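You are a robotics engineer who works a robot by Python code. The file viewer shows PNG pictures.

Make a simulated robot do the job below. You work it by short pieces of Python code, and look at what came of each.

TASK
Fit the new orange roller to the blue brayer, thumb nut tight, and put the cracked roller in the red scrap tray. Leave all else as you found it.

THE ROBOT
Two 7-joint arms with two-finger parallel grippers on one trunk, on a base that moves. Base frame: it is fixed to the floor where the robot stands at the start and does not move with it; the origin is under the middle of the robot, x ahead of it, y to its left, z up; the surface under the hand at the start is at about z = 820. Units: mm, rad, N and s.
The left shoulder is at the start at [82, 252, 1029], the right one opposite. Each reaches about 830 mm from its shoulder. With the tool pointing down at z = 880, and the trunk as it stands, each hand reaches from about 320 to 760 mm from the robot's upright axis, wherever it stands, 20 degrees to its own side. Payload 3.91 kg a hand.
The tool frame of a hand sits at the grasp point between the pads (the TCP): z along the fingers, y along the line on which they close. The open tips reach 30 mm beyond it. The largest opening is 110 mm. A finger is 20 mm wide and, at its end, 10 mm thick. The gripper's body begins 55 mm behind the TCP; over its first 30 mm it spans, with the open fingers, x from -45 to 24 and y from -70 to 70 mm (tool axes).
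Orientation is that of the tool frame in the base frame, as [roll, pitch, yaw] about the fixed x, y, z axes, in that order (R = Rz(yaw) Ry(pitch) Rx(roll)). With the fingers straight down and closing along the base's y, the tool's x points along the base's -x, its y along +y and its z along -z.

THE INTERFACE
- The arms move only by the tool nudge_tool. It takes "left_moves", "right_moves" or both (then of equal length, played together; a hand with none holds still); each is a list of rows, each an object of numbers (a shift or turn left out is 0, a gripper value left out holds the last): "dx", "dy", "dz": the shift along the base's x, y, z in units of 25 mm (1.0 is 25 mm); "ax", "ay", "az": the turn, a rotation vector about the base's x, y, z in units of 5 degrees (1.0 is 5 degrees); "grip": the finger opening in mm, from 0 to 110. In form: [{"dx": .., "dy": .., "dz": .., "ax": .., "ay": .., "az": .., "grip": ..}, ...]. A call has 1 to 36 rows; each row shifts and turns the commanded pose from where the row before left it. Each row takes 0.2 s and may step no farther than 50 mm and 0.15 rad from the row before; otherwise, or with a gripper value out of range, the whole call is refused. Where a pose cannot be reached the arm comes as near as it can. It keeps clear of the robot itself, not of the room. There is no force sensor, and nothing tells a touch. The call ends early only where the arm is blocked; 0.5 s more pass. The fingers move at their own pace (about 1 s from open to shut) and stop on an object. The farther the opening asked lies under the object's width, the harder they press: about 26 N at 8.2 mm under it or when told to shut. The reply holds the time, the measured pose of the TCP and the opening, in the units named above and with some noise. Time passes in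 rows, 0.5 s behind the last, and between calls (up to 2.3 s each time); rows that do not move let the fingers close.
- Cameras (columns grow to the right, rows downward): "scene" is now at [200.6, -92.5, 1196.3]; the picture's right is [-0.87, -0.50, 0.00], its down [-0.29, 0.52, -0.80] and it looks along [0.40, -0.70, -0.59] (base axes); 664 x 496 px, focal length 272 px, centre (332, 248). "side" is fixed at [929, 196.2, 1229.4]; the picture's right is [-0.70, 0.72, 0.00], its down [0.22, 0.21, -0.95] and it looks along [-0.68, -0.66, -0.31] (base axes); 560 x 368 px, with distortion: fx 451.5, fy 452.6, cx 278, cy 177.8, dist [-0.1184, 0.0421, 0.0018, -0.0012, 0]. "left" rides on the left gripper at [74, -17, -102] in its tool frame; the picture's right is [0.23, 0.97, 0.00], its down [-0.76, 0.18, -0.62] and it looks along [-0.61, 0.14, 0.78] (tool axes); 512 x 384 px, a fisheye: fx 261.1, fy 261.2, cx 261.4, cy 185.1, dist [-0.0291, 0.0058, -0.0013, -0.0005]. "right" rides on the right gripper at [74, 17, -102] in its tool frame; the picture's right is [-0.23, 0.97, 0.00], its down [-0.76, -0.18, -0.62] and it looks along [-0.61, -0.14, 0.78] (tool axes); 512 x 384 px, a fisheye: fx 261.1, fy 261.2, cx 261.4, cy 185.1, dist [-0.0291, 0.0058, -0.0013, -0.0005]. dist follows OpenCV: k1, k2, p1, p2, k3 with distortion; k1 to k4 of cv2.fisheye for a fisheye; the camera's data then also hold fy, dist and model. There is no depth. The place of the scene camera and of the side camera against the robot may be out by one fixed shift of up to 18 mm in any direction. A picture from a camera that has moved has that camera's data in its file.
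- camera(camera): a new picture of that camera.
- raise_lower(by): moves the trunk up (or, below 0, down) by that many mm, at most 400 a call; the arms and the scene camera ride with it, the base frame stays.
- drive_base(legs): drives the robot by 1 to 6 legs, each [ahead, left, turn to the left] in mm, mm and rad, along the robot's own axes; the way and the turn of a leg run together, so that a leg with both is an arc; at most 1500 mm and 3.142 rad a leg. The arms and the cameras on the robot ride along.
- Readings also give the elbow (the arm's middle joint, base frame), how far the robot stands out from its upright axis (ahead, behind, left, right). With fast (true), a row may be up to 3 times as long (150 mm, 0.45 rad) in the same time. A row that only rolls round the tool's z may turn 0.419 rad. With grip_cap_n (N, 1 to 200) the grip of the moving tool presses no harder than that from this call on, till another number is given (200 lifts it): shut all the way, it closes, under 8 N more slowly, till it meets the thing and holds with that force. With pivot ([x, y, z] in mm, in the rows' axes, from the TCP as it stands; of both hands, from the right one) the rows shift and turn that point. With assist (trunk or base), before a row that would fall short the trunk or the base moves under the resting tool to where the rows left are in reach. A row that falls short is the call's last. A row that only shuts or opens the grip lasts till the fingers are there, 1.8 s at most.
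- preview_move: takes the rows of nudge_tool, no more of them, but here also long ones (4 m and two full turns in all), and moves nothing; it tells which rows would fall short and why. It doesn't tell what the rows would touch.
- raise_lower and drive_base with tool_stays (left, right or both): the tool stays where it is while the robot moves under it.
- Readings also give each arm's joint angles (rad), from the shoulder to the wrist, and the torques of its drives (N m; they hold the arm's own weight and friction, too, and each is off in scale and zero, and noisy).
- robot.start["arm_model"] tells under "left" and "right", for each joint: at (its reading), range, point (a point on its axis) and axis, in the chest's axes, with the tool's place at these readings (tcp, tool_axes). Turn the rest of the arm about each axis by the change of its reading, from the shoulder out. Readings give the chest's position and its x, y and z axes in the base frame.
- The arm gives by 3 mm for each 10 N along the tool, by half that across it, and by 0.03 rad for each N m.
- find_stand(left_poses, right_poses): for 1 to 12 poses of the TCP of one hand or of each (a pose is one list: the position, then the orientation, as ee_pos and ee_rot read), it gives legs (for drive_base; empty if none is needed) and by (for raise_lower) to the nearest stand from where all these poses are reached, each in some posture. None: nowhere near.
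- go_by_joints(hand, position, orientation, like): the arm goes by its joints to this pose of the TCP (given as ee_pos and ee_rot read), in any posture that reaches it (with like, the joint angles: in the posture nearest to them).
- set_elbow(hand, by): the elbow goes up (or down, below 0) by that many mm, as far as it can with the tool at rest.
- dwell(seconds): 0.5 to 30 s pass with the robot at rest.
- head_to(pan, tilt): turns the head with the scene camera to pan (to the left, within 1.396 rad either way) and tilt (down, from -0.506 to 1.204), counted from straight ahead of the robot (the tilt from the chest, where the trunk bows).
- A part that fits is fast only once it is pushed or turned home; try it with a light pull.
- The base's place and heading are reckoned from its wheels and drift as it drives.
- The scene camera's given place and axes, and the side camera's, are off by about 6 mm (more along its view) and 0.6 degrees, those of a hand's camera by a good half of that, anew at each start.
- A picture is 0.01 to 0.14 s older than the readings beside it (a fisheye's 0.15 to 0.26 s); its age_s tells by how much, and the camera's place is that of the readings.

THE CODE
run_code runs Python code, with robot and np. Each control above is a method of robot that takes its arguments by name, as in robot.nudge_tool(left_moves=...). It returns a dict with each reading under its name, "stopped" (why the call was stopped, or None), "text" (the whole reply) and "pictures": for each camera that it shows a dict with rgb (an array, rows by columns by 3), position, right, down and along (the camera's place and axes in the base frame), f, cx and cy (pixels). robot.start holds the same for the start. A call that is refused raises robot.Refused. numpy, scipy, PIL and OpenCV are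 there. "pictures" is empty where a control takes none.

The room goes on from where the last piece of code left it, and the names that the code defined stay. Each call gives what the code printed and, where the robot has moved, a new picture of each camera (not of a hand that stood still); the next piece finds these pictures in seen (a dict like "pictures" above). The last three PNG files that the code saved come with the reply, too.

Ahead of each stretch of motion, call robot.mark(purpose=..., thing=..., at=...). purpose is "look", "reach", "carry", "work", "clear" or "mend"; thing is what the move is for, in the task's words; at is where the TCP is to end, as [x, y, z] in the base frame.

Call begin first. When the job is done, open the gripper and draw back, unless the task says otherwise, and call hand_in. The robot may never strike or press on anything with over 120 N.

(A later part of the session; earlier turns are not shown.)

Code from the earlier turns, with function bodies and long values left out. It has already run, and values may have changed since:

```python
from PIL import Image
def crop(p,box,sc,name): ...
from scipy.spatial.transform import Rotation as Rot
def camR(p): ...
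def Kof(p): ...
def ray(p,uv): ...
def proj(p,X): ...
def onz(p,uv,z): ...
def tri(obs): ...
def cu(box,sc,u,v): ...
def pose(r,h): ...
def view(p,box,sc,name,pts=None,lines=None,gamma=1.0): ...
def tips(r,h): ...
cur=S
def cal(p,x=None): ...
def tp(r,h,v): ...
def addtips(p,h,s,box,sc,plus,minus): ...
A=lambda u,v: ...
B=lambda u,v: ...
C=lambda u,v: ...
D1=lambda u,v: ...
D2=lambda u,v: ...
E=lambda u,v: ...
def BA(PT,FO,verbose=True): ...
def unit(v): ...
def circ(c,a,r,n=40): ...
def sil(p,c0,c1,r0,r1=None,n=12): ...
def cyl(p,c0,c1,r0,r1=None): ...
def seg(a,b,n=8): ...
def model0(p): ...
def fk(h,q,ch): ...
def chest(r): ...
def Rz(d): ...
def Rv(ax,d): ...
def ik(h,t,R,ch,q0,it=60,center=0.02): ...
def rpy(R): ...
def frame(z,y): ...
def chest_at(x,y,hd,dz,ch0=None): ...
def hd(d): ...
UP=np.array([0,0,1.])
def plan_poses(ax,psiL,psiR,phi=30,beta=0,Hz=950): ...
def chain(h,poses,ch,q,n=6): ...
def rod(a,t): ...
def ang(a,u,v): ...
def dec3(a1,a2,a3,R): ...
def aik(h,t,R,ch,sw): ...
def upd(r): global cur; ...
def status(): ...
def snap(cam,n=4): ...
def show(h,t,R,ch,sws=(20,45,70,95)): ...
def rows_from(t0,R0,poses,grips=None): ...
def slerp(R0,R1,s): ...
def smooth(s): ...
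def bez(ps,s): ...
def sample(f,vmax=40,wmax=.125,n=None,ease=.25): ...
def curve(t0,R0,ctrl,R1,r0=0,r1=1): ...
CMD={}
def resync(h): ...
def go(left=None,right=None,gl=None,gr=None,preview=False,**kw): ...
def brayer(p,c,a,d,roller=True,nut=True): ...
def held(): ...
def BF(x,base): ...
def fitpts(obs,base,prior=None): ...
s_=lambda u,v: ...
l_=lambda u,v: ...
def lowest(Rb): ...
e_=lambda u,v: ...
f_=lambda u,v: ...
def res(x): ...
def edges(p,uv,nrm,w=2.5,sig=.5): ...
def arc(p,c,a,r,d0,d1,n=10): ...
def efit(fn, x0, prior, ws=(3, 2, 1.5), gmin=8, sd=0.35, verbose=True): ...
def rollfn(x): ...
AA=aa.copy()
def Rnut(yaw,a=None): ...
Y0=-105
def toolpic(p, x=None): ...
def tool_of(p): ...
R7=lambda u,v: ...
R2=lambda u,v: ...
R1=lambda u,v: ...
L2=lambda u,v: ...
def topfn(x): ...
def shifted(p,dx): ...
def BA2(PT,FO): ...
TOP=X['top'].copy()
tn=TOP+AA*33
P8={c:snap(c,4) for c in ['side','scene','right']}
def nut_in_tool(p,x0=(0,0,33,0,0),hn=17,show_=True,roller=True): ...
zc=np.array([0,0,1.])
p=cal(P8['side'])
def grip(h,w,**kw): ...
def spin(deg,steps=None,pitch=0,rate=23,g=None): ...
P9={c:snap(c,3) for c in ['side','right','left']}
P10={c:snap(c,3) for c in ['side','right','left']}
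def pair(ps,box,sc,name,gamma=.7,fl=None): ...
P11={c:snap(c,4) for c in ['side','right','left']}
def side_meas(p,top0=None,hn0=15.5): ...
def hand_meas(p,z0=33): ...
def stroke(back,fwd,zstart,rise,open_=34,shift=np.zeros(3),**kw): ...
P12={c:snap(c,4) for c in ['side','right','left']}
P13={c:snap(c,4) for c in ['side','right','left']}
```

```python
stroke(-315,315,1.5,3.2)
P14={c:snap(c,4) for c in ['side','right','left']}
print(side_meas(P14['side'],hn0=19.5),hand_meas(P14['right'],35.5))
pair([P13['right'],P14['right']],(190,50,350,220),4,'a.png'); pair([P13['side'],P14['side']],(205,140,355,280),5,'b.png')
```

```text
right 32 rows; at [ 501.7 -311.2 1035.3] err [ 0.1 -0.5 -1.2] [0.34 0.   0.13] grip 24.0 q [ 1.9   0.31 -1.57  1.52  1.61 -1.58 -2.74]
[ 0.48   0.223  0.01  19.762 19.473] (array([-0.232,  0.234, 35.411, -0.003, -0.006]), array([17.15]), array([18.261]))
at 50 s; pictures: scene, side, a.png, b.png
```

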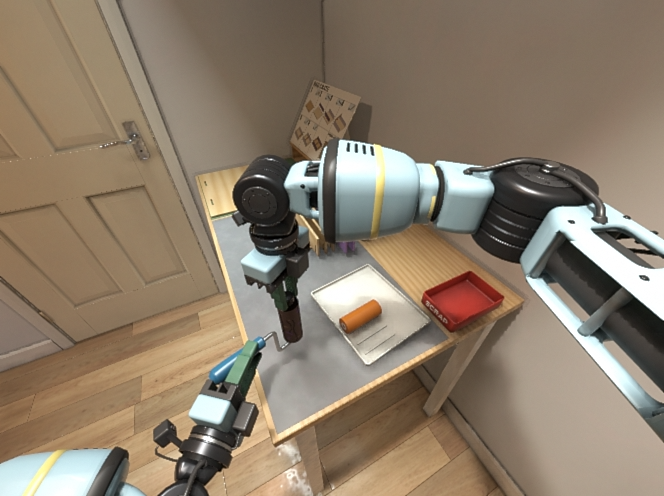

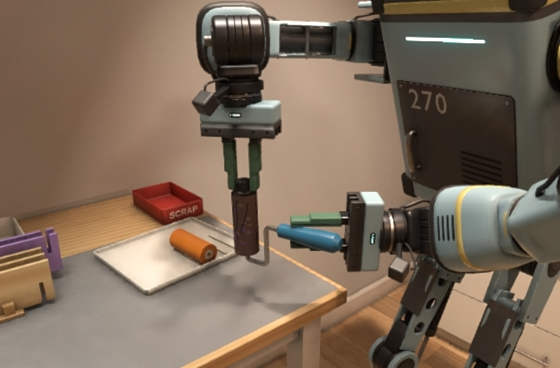

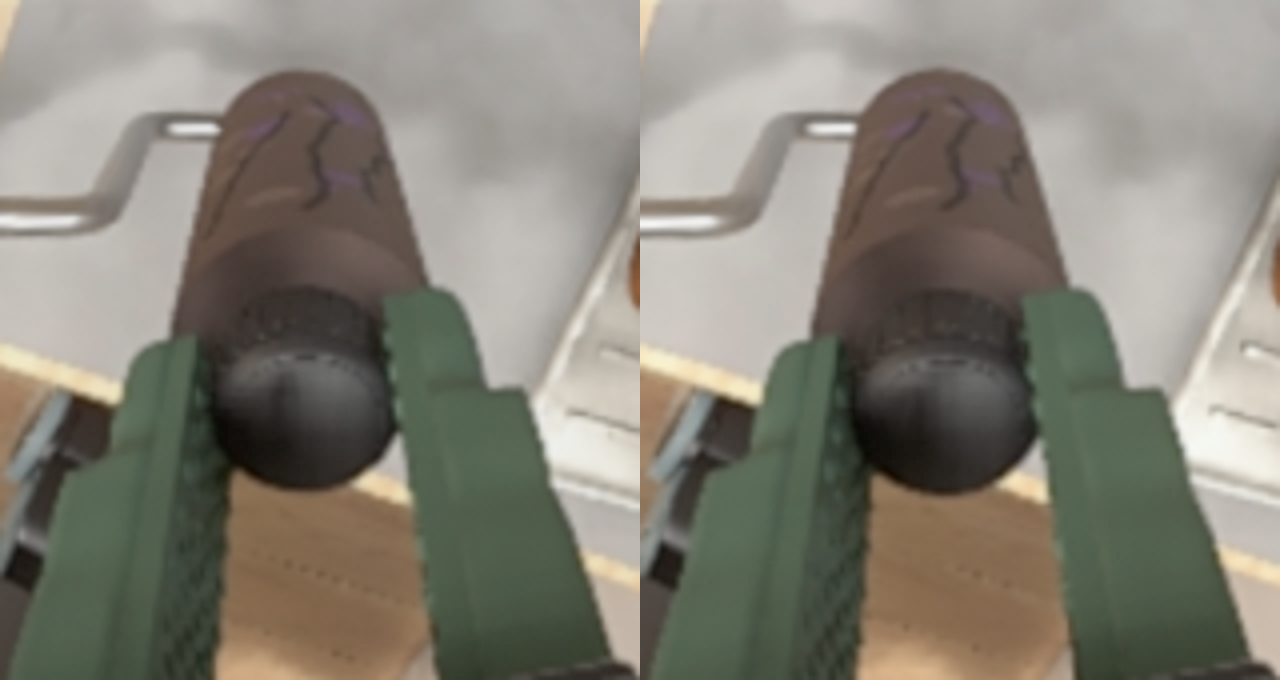

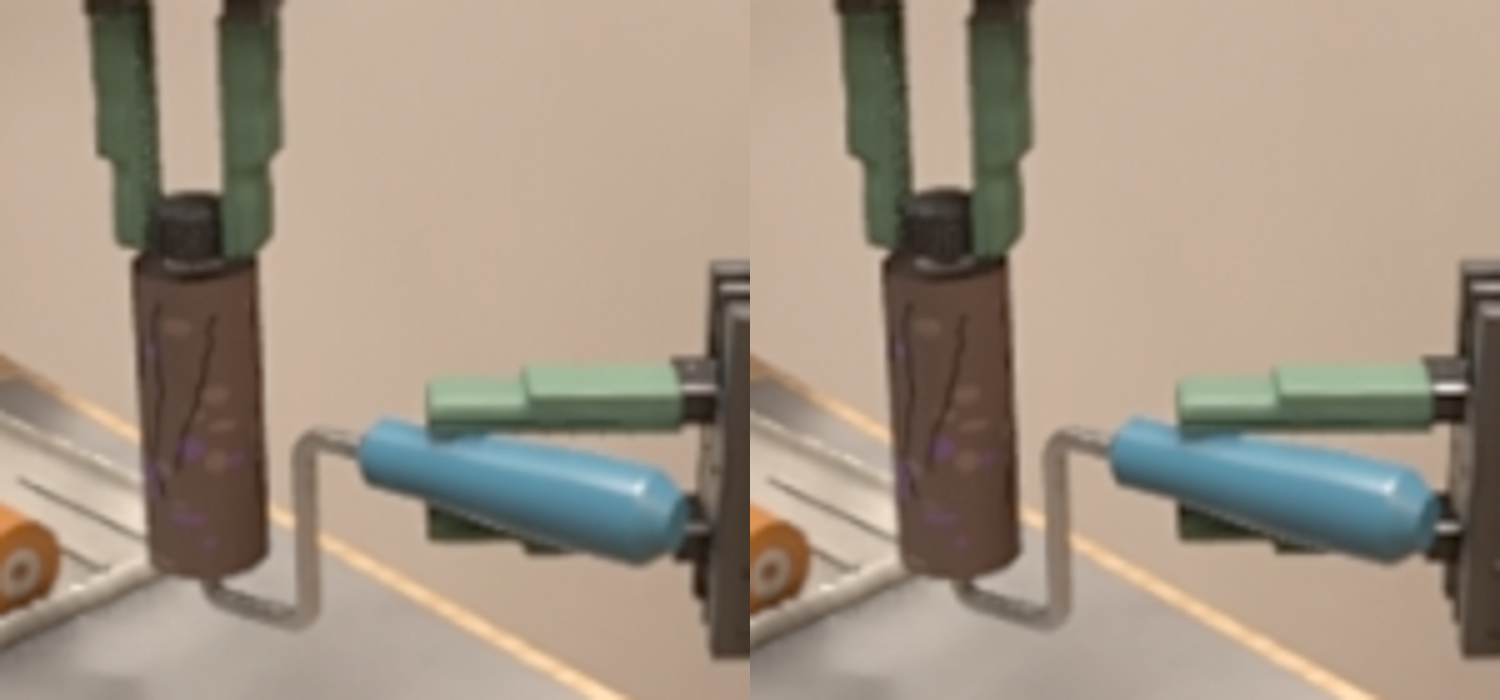

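```python
t0,R0=CMD['right']; a=-R0[:,2]
go(right=[(t0+a*2,R0),(t0+a*4,R0)]); print(cur['right_joint torques'],cur['left_joint torques'])
P15={c:snap(c,4) for c in ['side','right','left']}
print(side_meas(P15['side'],hn0=21.5),hand_meas(P15['right'],37))
pair([P14['right'],P15['right']],(190,50,350,220),4,'a.png'); pair([P14['side'],P15['side']],(205,140,355,280),5,'b.png')
```

```text
right 2 rows; at [ 501.7 -310.2 1038.2] err [ 0.1  0.5 -2.3] [-0.1   0.08 -0.04] grip 24.0 q [ 1.9   0.31 -1.57  1.52  1.61 -1.59 -2.73]
[22.28, 0.82, 9.12, 0.45, -0.23, -0.26, 0.06] [11.33, 0.39, 3.83, 2.85, -0.08, -0.46, -0.04]
[-0.058  2.541  0.    19.768 19.589] (array([-0.322,  0.14 , 35.74 , -0.002, -0.002]), array([22.]), array([13.74]))
at 51 s; pictures: scene, side, a.png, b.png
```

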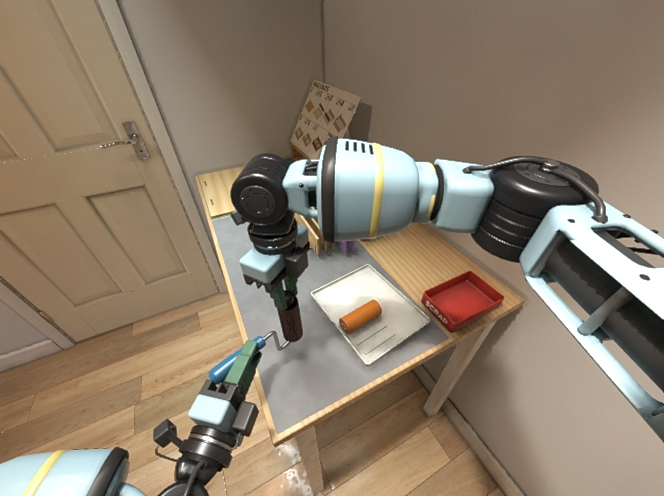

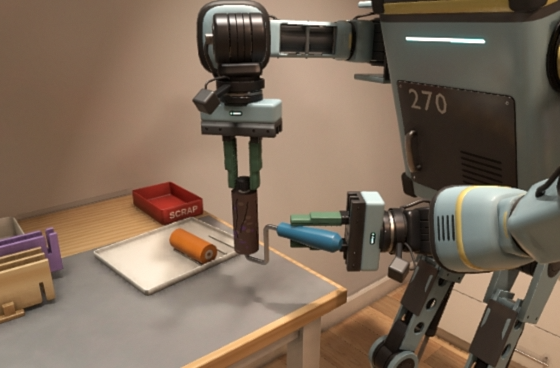

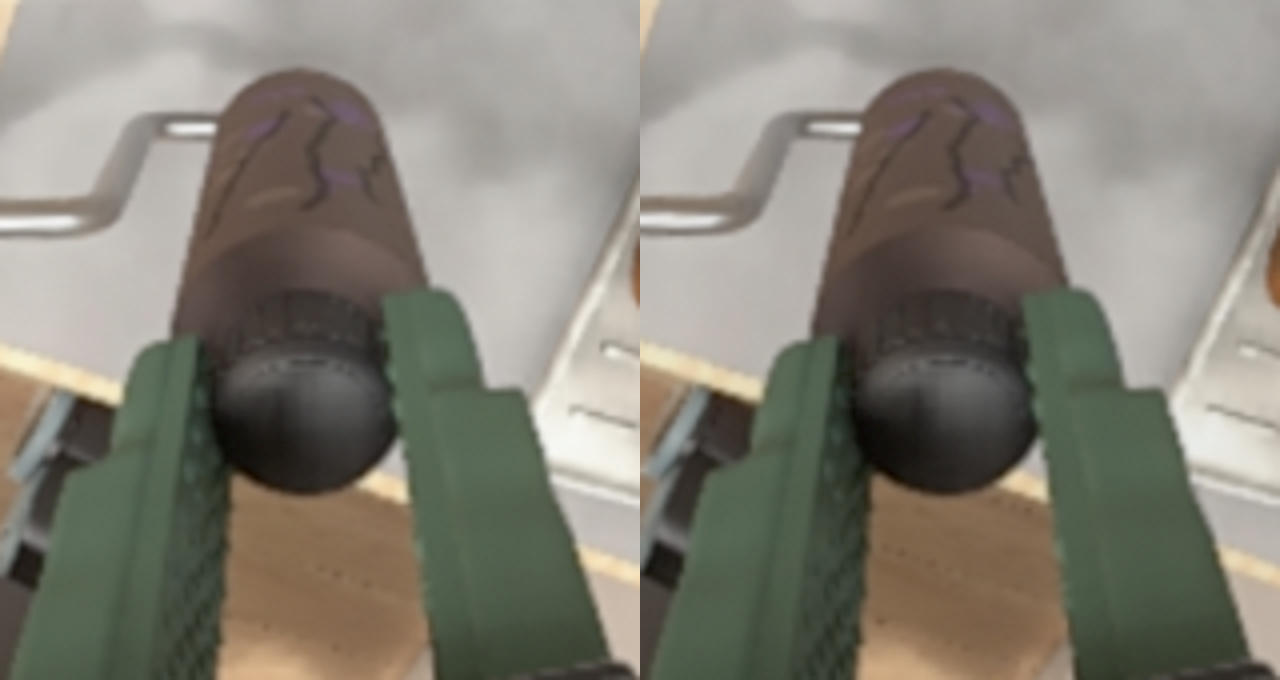

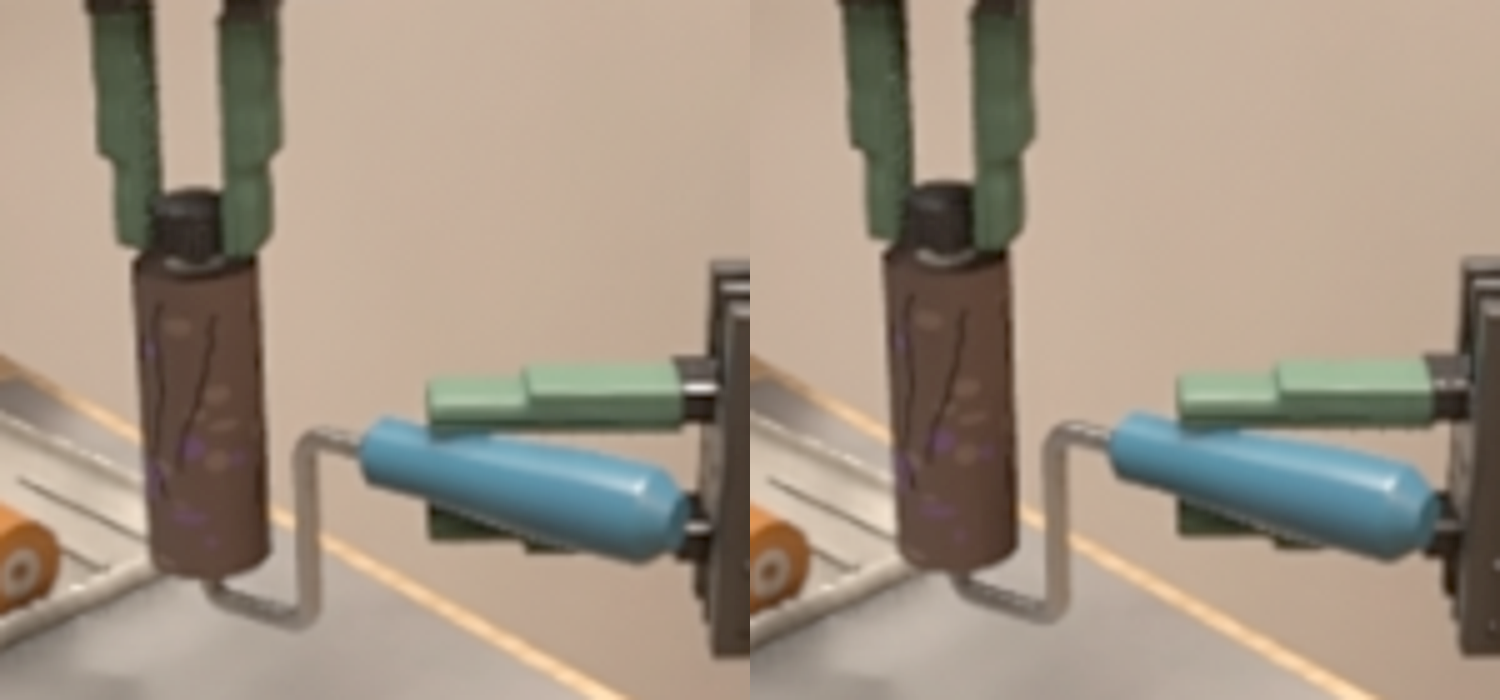

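```python
def stroke(back,fwd,zstart,rise,open_=34,shift=np.zeros(3),ease=0,**kw):
    t00,R0=CMD['right']; a=-R0[:,2]; t0=t00+a*ease; ps=[(t0,R0)]*(2 if ease else 1); g=[None,open_] if ease else [open_]
    dz=zstart-(t0-tn)@a; CMD['right']=(t0,R0)
    b=spin(back,pitch=dz*360/back); b=[(t+shift*(i+1)/len(b),R) for i,(t,R) in enumerate(b)]; ps+=b; g+=[None]*len(b)
    ps+=[b[-1]]; g+=[0]
    CMD['right']=b[-1]; f=spin(fwd,pitch=rise*360/fwd); CMD['right']=(t00,R0); ps+=f; g+=[None]*len(f)
    r=go(right=ps,gr=g,**kw); print(cur['right_joint torques'],cur['left_joint torques']); return r
stroke(-315,315,2.6,3.8,ease=-5)
P16={c:snap(c,4) for c in ['side','right','left']}
print(side_meas(P16['side'],hn0=20.5),hand_meas(P16['right'],35.5))
pair([P15['right'],P16['right']],(190,50,350,220),4,'a.png'); pair([P15['side'],P16['side']],(205,140,355,280),5,'b.png')
```

```text
right 33 rows; at [ 501.4 -311.1 1035.8] err [-0.2 -0.4 -2.4] [-0.31  0.09 -0.21] grip 24.3 q [ 1.9   0.3  -1.57  1.52  1.61 -1.59 -2.73]
[20.2, 0.72, 7.66, 0.98, -0.28, -0.04, 0.04] [14.75, 0.27, 6.55, 4.51, -1.18, -0.83, 0.18]
[-0.193 -1.595  0.013 19.839 24.361] (array([-0.514, -0.34 , 39.222,  0.002, -0.019]), array([20.5]), array([18.722]))
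at 59 s; pictures: scene, side, a.png, b.png
```

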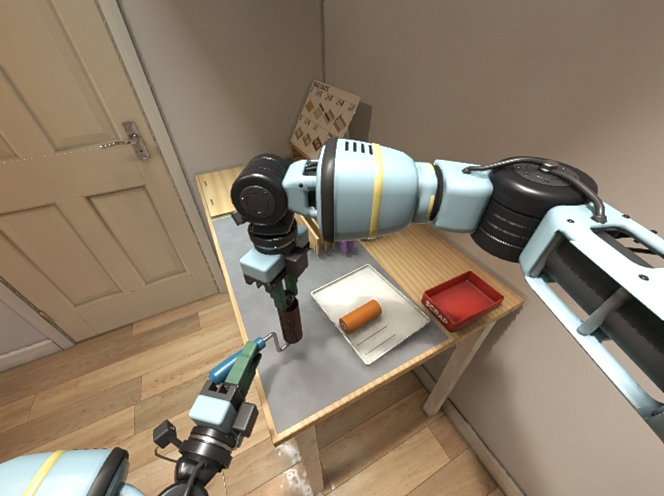

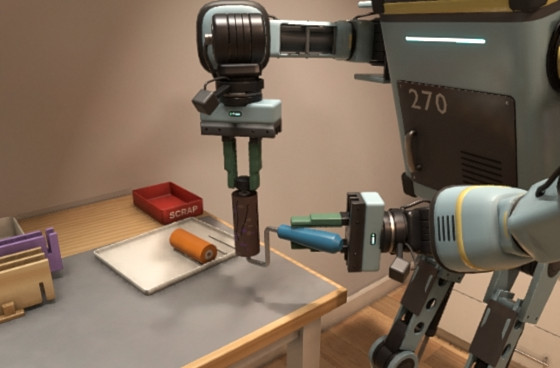

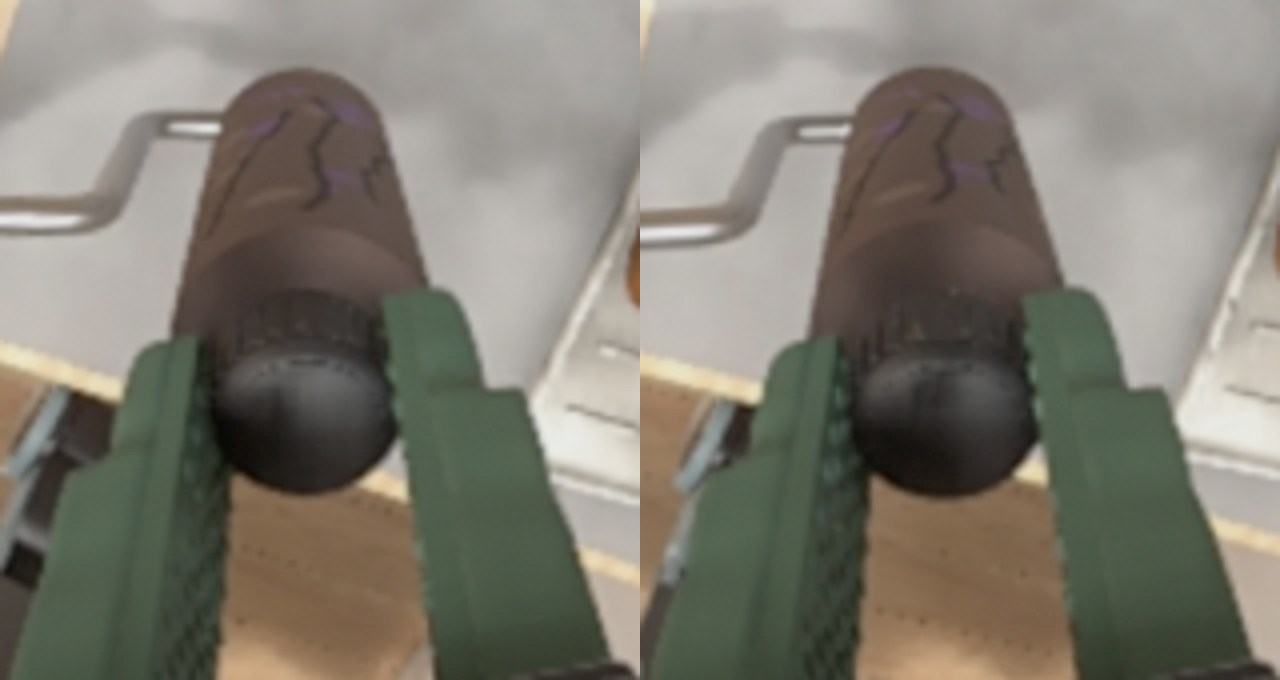

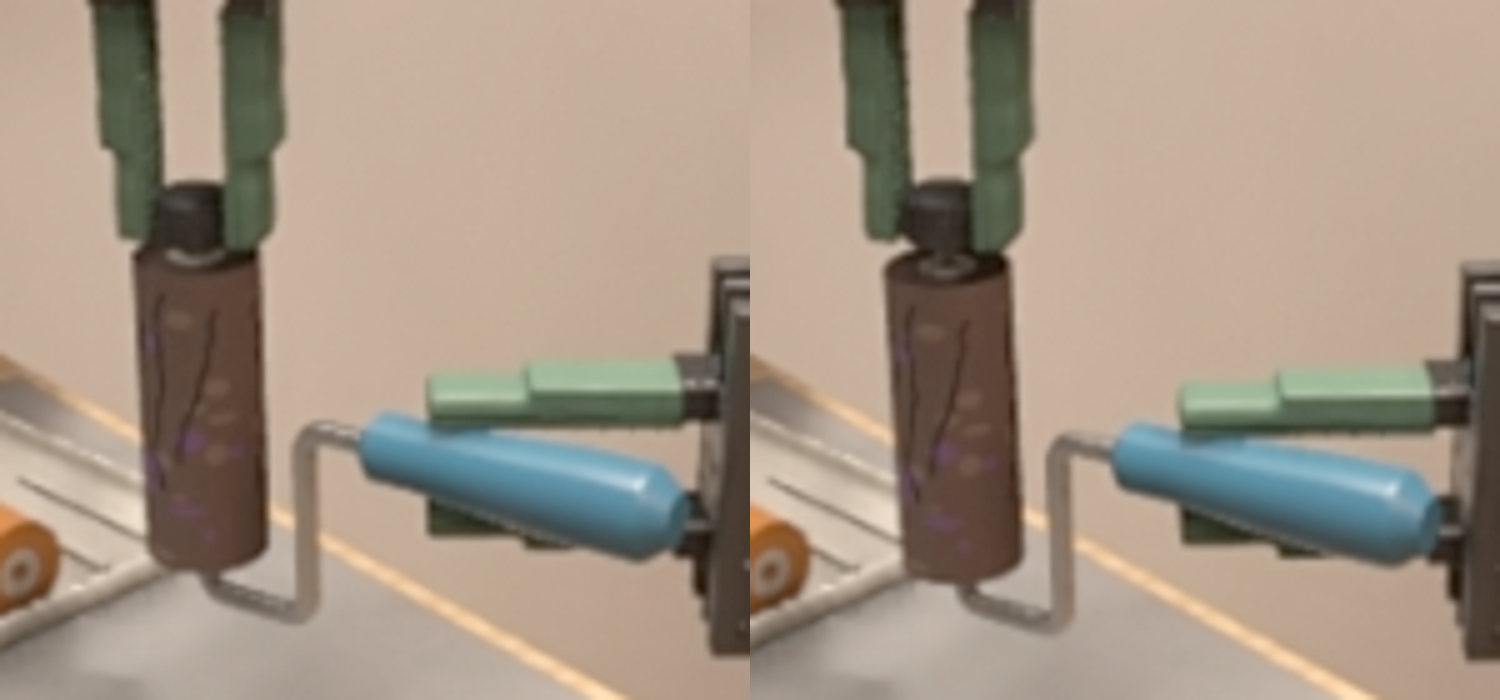

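```python
q=toolpic(P16['right'])
a=view(q,(225,105,310,185),9,None,lines=cyl(q,zc*17,zc*31,12),gamma=.5); b=view(toolpic(P14['right']),(225,105,310,185),9,None,lines=cyl(q,zc*17,zc*31,12),gamma=.5)
Image.fromarray(np.hstack([b,a])).save('a.png')
pair([P14['side'],P16['side']],(220,160,270,210),14,'b.png',gamma=.55)
NUTP=np.array([558,-468,855.5]); YN=25
def nutpath(t0,a0_,y0,t1,a1_,y1,lift,n,k0=1,k1=2):
    # straight up, over and straight down; the roll runs in the middle rows, the small lean in the outer ones
    top=max(t0[2],t1[2])+lift
    ctrl=[t0,np.r_[t0[:2],top],np.r_[t0[:2],top],np.r_[t1[:2],top-lift*.3],np.r_[t1[:2],t1[2]+70],t1]
    pos=[p for p,_ in sample(lambda s:(bez(ctrl,s),np.eye(3)),n=n)]; out=[]
    R=Rnut(y0,a0_); m=n-k0-k1; w=np.ones(m); w[0]=w[-1]=.55; w=w/w.sum()*(y1-y0)
    for i,p in enumerate(pos):
        if i<k0: pass
        elif i<n-k1: R=Rv(a0_,w[i-k0])@R
        else: R=slerp(R,Rnut(y1,a1_),1/(n-i))
        out.append((p,R))
    return out
t0,R0=CMD['right']; print(Rot.from_matrix(R0@Rnut(Y0+315).T).magnitude())
ps=nutpath(t0,AA,Y0+315,NUTP,UP,YN,45,14,k0=2,k1=3)
for t,R in ps: print(t.round(0),R[:,0].round(2))
go(right=ps,preview=True)
```

```text
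5.3608267539572974e-05
[ 502. -311. 1051.] [ 0.87  0.5  -0.01]
[ 507. -327. 1069.] [ 0.87  0.5  -0.01]
[ 516. -351. 1066.] [ 0.95  0.3  -0.01]
[ 524. -374. 1056.] [ 1.   -0.09 -0.02]
[ 532. -395. 1041.] [ 0.88 -0.47 -0.02]
[ 539. -414. 1024.] [ 0.63 -0.78 -0.01]
[ 544. -430. 1004.] [ 0.28 -0.96 -0.01]
[ 549. -443.  982.] [-0.12 -0.99 -0.  ]
[ 553. -454.  958.] [-0.49 -0.87  0.01]
[ 555. -461.  933.] [-0.79 -0.61  0.01]
[ 557. -466.  907.] [-0.91 -0.42  0.01]
[ 558. -468.  881.] [-0.91 -0.42  0.01]
[ 558. -468.  863.] [-0.91 -0.42  0.  ]
[ 558. -468.  856.] [-0.91 -0.42  0.  ]
every row is in reach
at 59 s; pictures: scene, side, a.png, b.png
```

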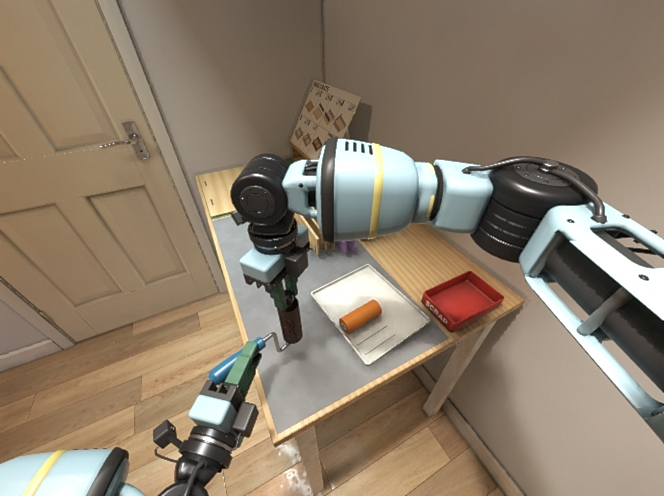

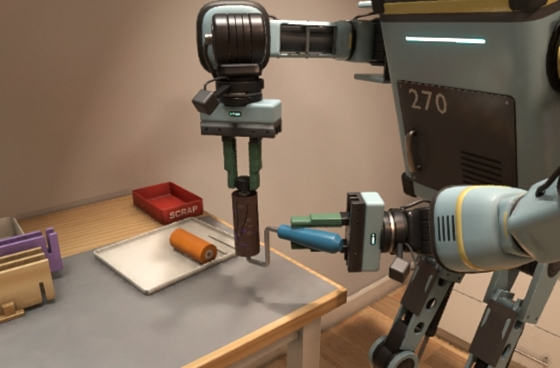

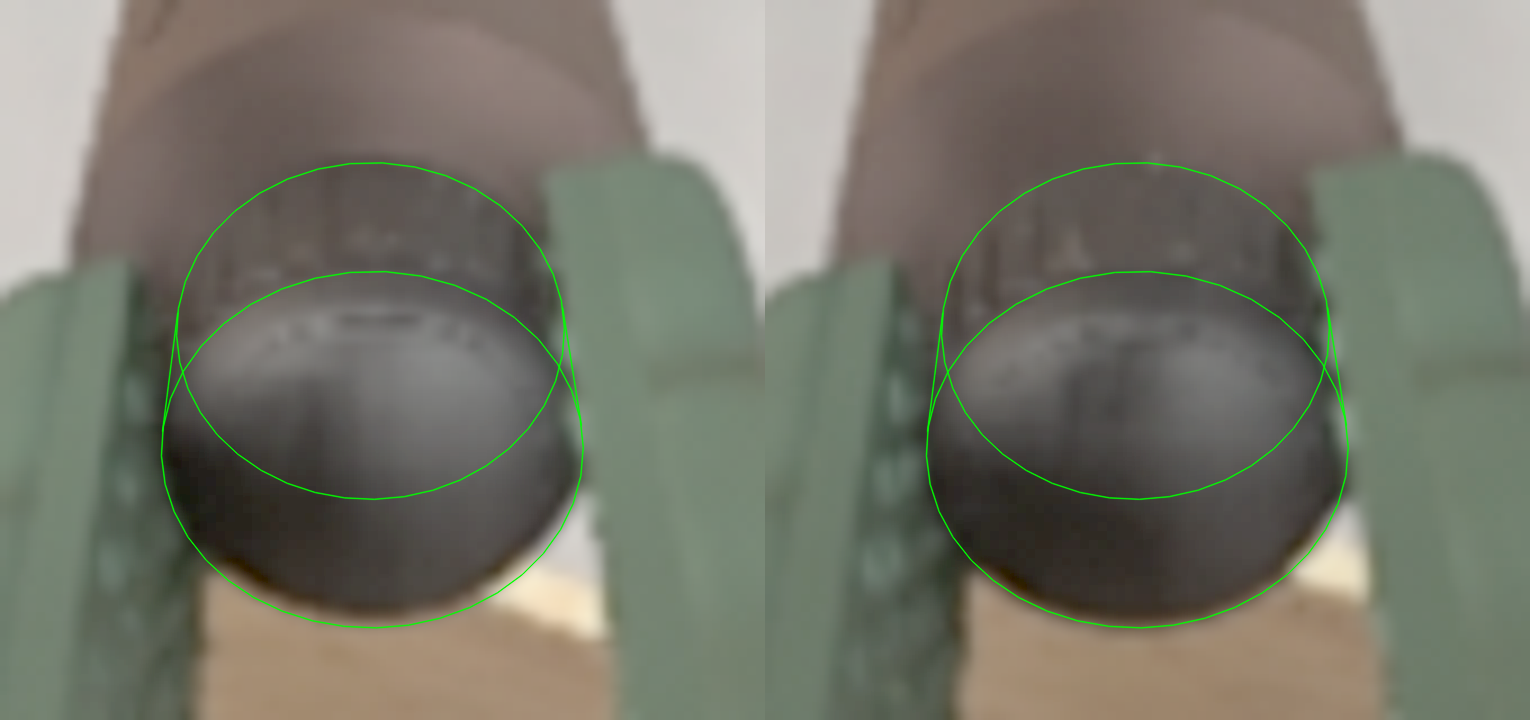

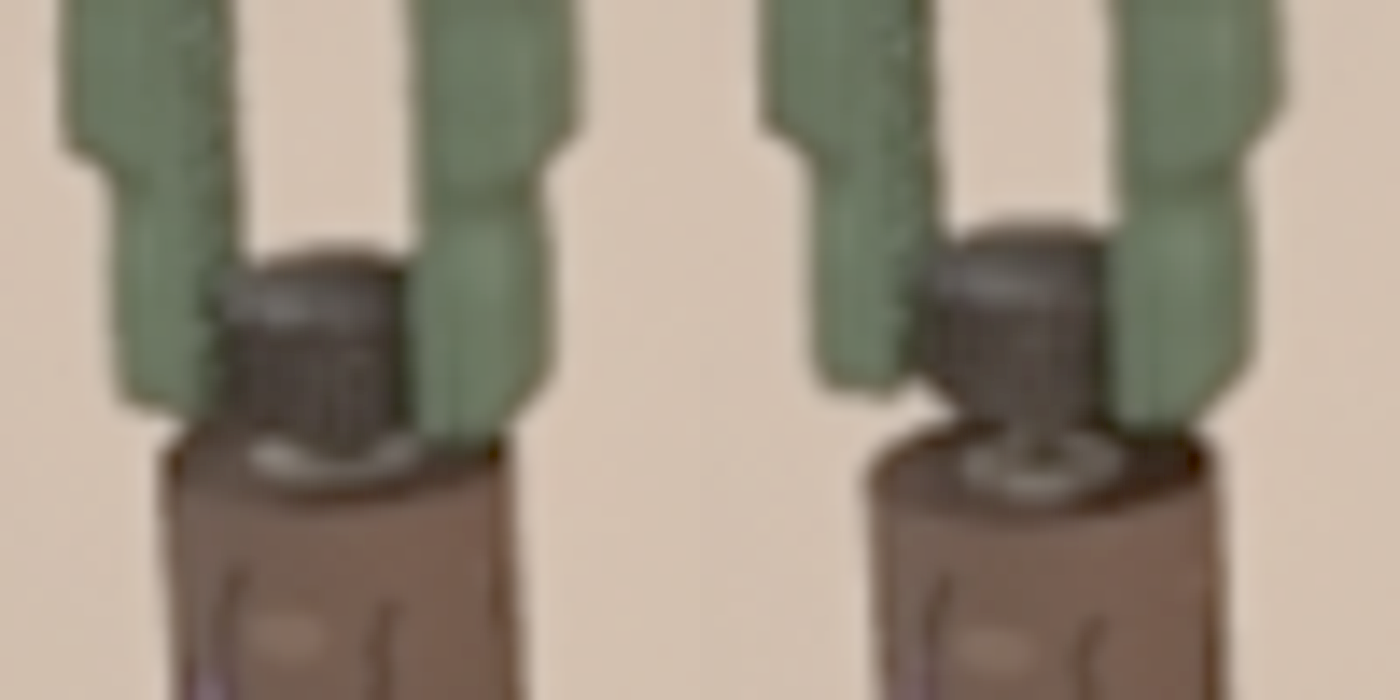

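```python
robot.mark(purpose='carry',thing='thumb nut',at=NUTP.tolist())
ps2=[(t0+AA*5,R0)]+ps[:-1]+[(NUTP+[0,0,2],ps[-1][1])]
go(right=ps2)
P17={c:snap(c,4) for c in ['side','right','scene']}
p=cal(P17['side']); t,R=pose(cur,'right')
view(p,(120,200,230,290),10,'a.png',lines=tips(cur,'right')+cyl(p,t+R@[0,0,17],t+R@[0,0,31],12),gamma=.7)
view(p,(215,170,300,280),9,'b.png',gamma=.7)
q=toolpic(P17['right']); view(q,(150,0,400,220),4,'c.png',lines=cyl(q,zc*17,zc*31,12),gamma=.7);
```

```text
Traceback (most recent call last):
  File "code36", line 4, in <module>
    go(right=ps2)
    ~~^^^^^^^^^^^
  File "code14", line 39, in go
    r=upd(robot.nudge_tool(**a,**kw))
          ~~~~~~~~~~~~~~~~^^^^^^^^^^
Refused: row 4 steps farther than a row can; nothing moved
at 59 s; pictures: scene, side
```

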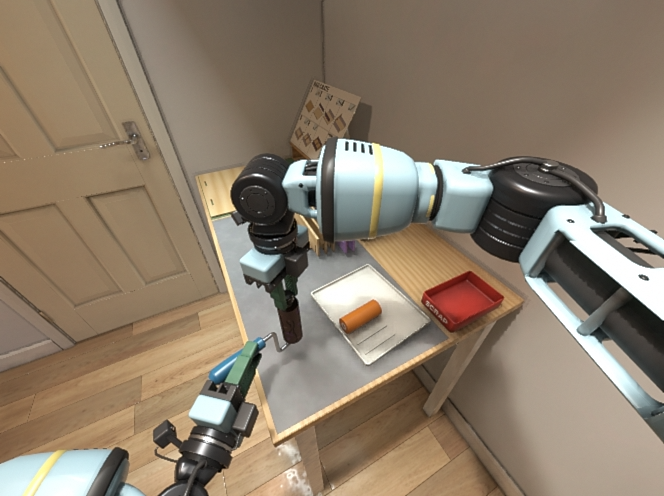

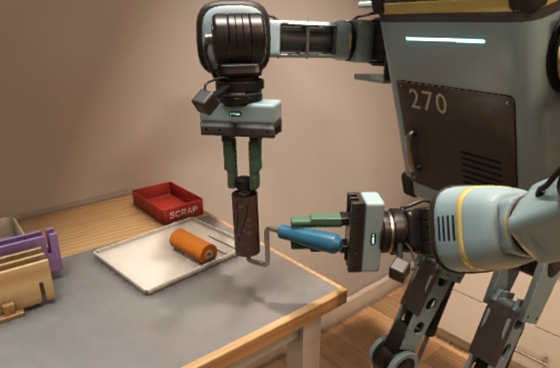

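```python
go(right=ps2,fast=True)
P17={c:snap(c,4) for c in ['side','right','scene']}
p=cal(P17['side']); t,R=pose(cur,'right')
view(p,(100,200,210,290),10,'a.png',lines=tips(cur,'right')+cyl(p,t+R@[0,0,17],t+R@[0,0,31],12),gamma=.7)
view(p,(215,170,300,280),9,'b.png',gamma=.7)
q=toolpic(P17['right']); view(q,(150,0,400,220),4,'c.png',lines=cyl(q,zc*17,zc*31,12),gamma=.7);
```

```text
right 15 rows; at [ 557.9 -468.7  857. ] err [-0.1 -0.7 -0.5] [ 0.16  0.01 -0.21] grip 24.3 q [ 1.63  0.38 -1.69  1.04  1.48 -1.28 -0.03]
at 62 s; pictures: scene, right, side, a.png, b.png, c.png
```

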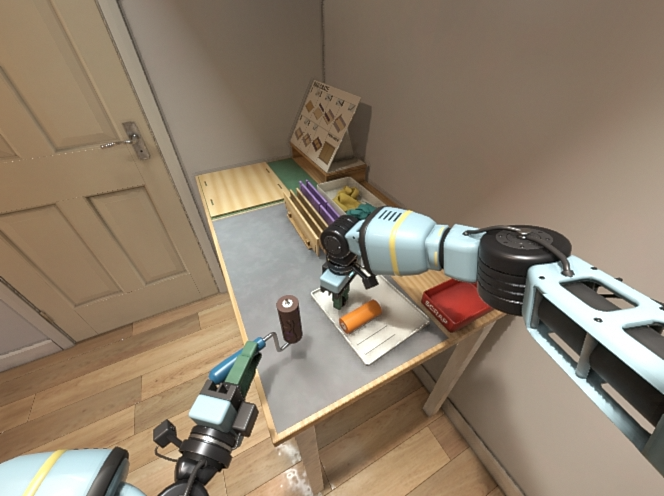

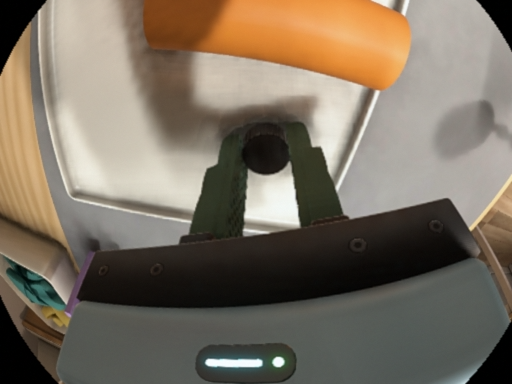

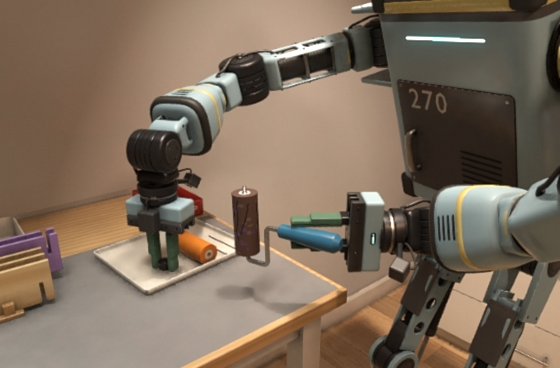

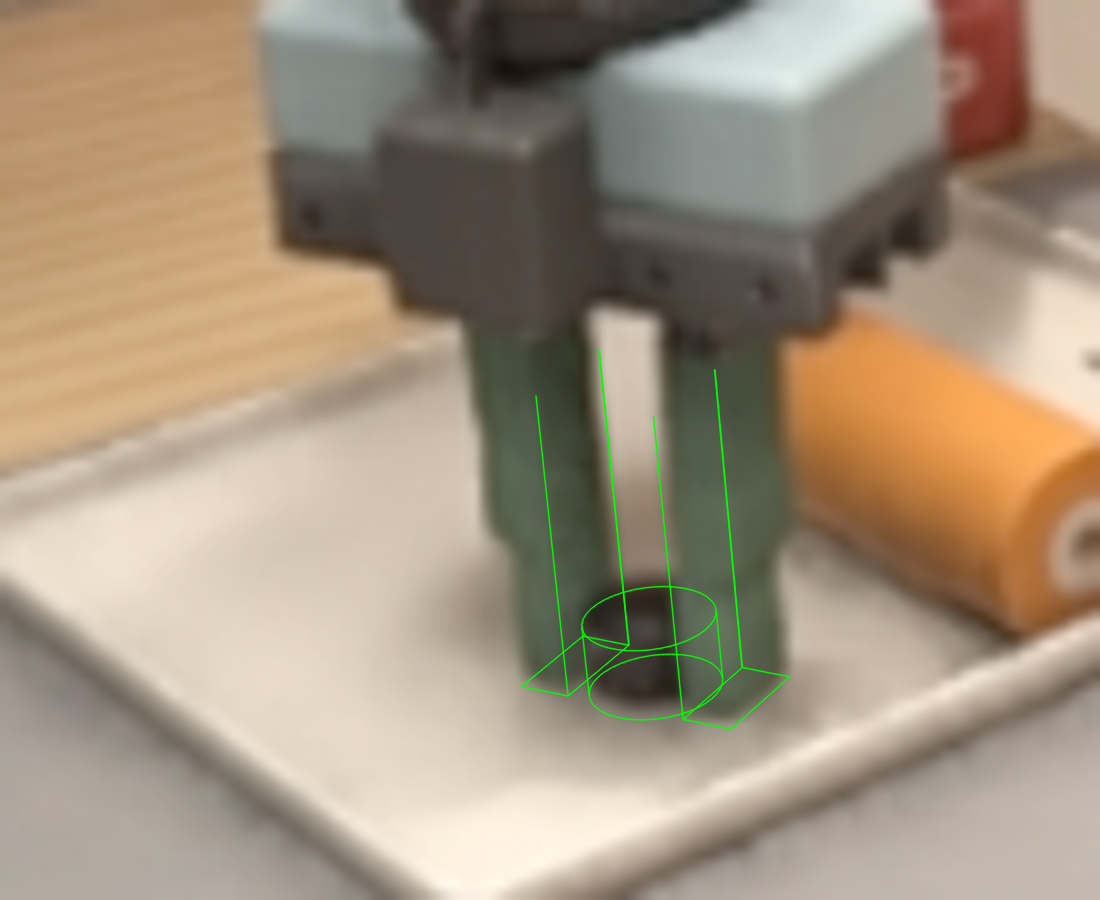

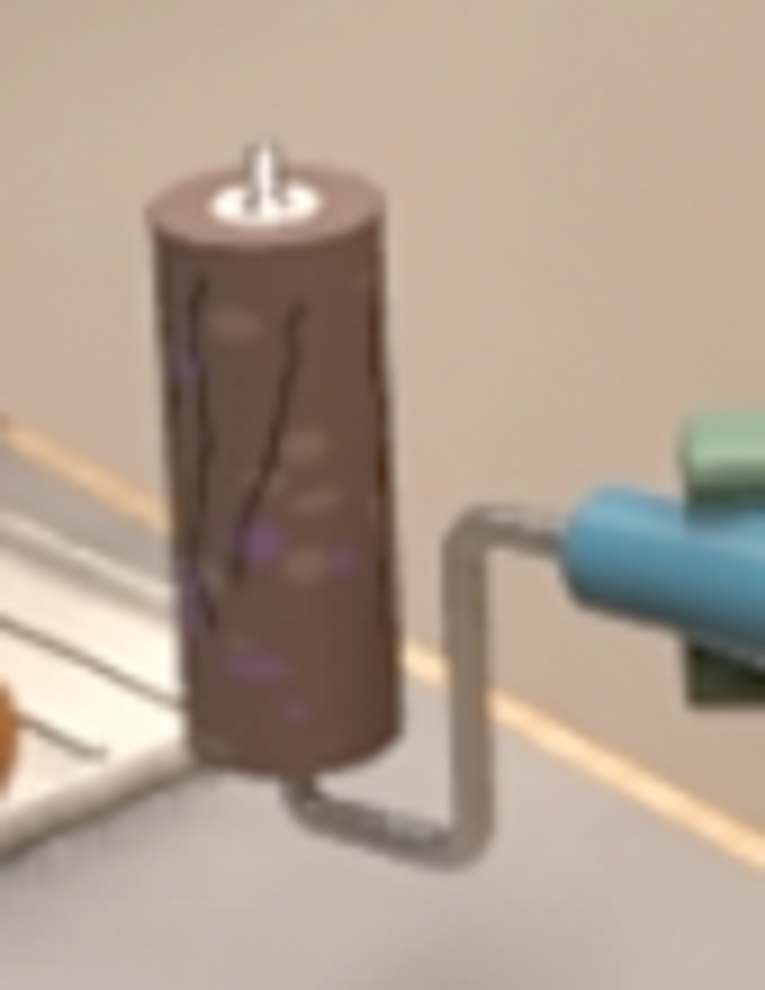

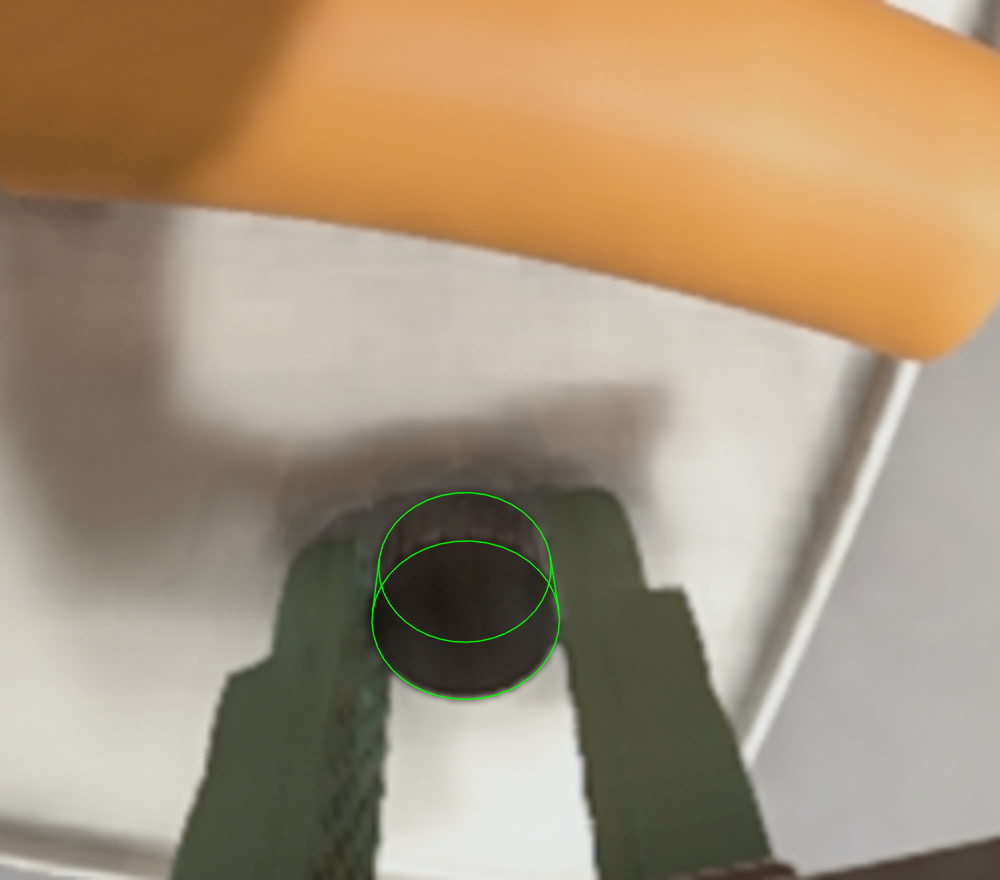

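```python
print(cur['right_joint torques'])
t0,R0=CMD['right']
go(right=[(t0-[0,0,2],R0),(t0-[0,0,3.3],R0)],fast=False); print(cur['right_joint torques'])
P18={c:snap(c,3) for c in ['side','right']}
robot.mark(purpose='clear',thing='thumb nut',at=CMD['right'][0].tolist())
grip('right',38)
P19={c:snap(c,4) for c in ['side','right','scene']}
NUTPOSE=CMD['right']
pair([P17['side'],P18['side'],P19['side']],(140,235,190,285),10,'a.png')
q=toolpic(P19['right']); pair([toolpic(P18['right']),q],(210,90,330,200),6,'c.png',fl=lambda q:cyl(q,zc*17,zc*31,12),gamma=.6)
```

```text
[20.74, 0.32, 6.18, 1.19, -0.09, 0.02, 0.0]
right 2 rows; at [ 557.7 -468.8  854.4] err [-0.3 -0.8  0.2] [ 0.11  0.11 -0.16] grip 24.3 q [ 1.63  0.38 -1.69  1.03  1.48 -1.28 -0.03]
[20.3, 0.71, 5.3, 2.02, 0.12, 0.06, 0.07]
right grip 37.7 [557.8, -468.6, 854.4]
at 63 s; pictures: scene, right, side, a.png, c.png
```

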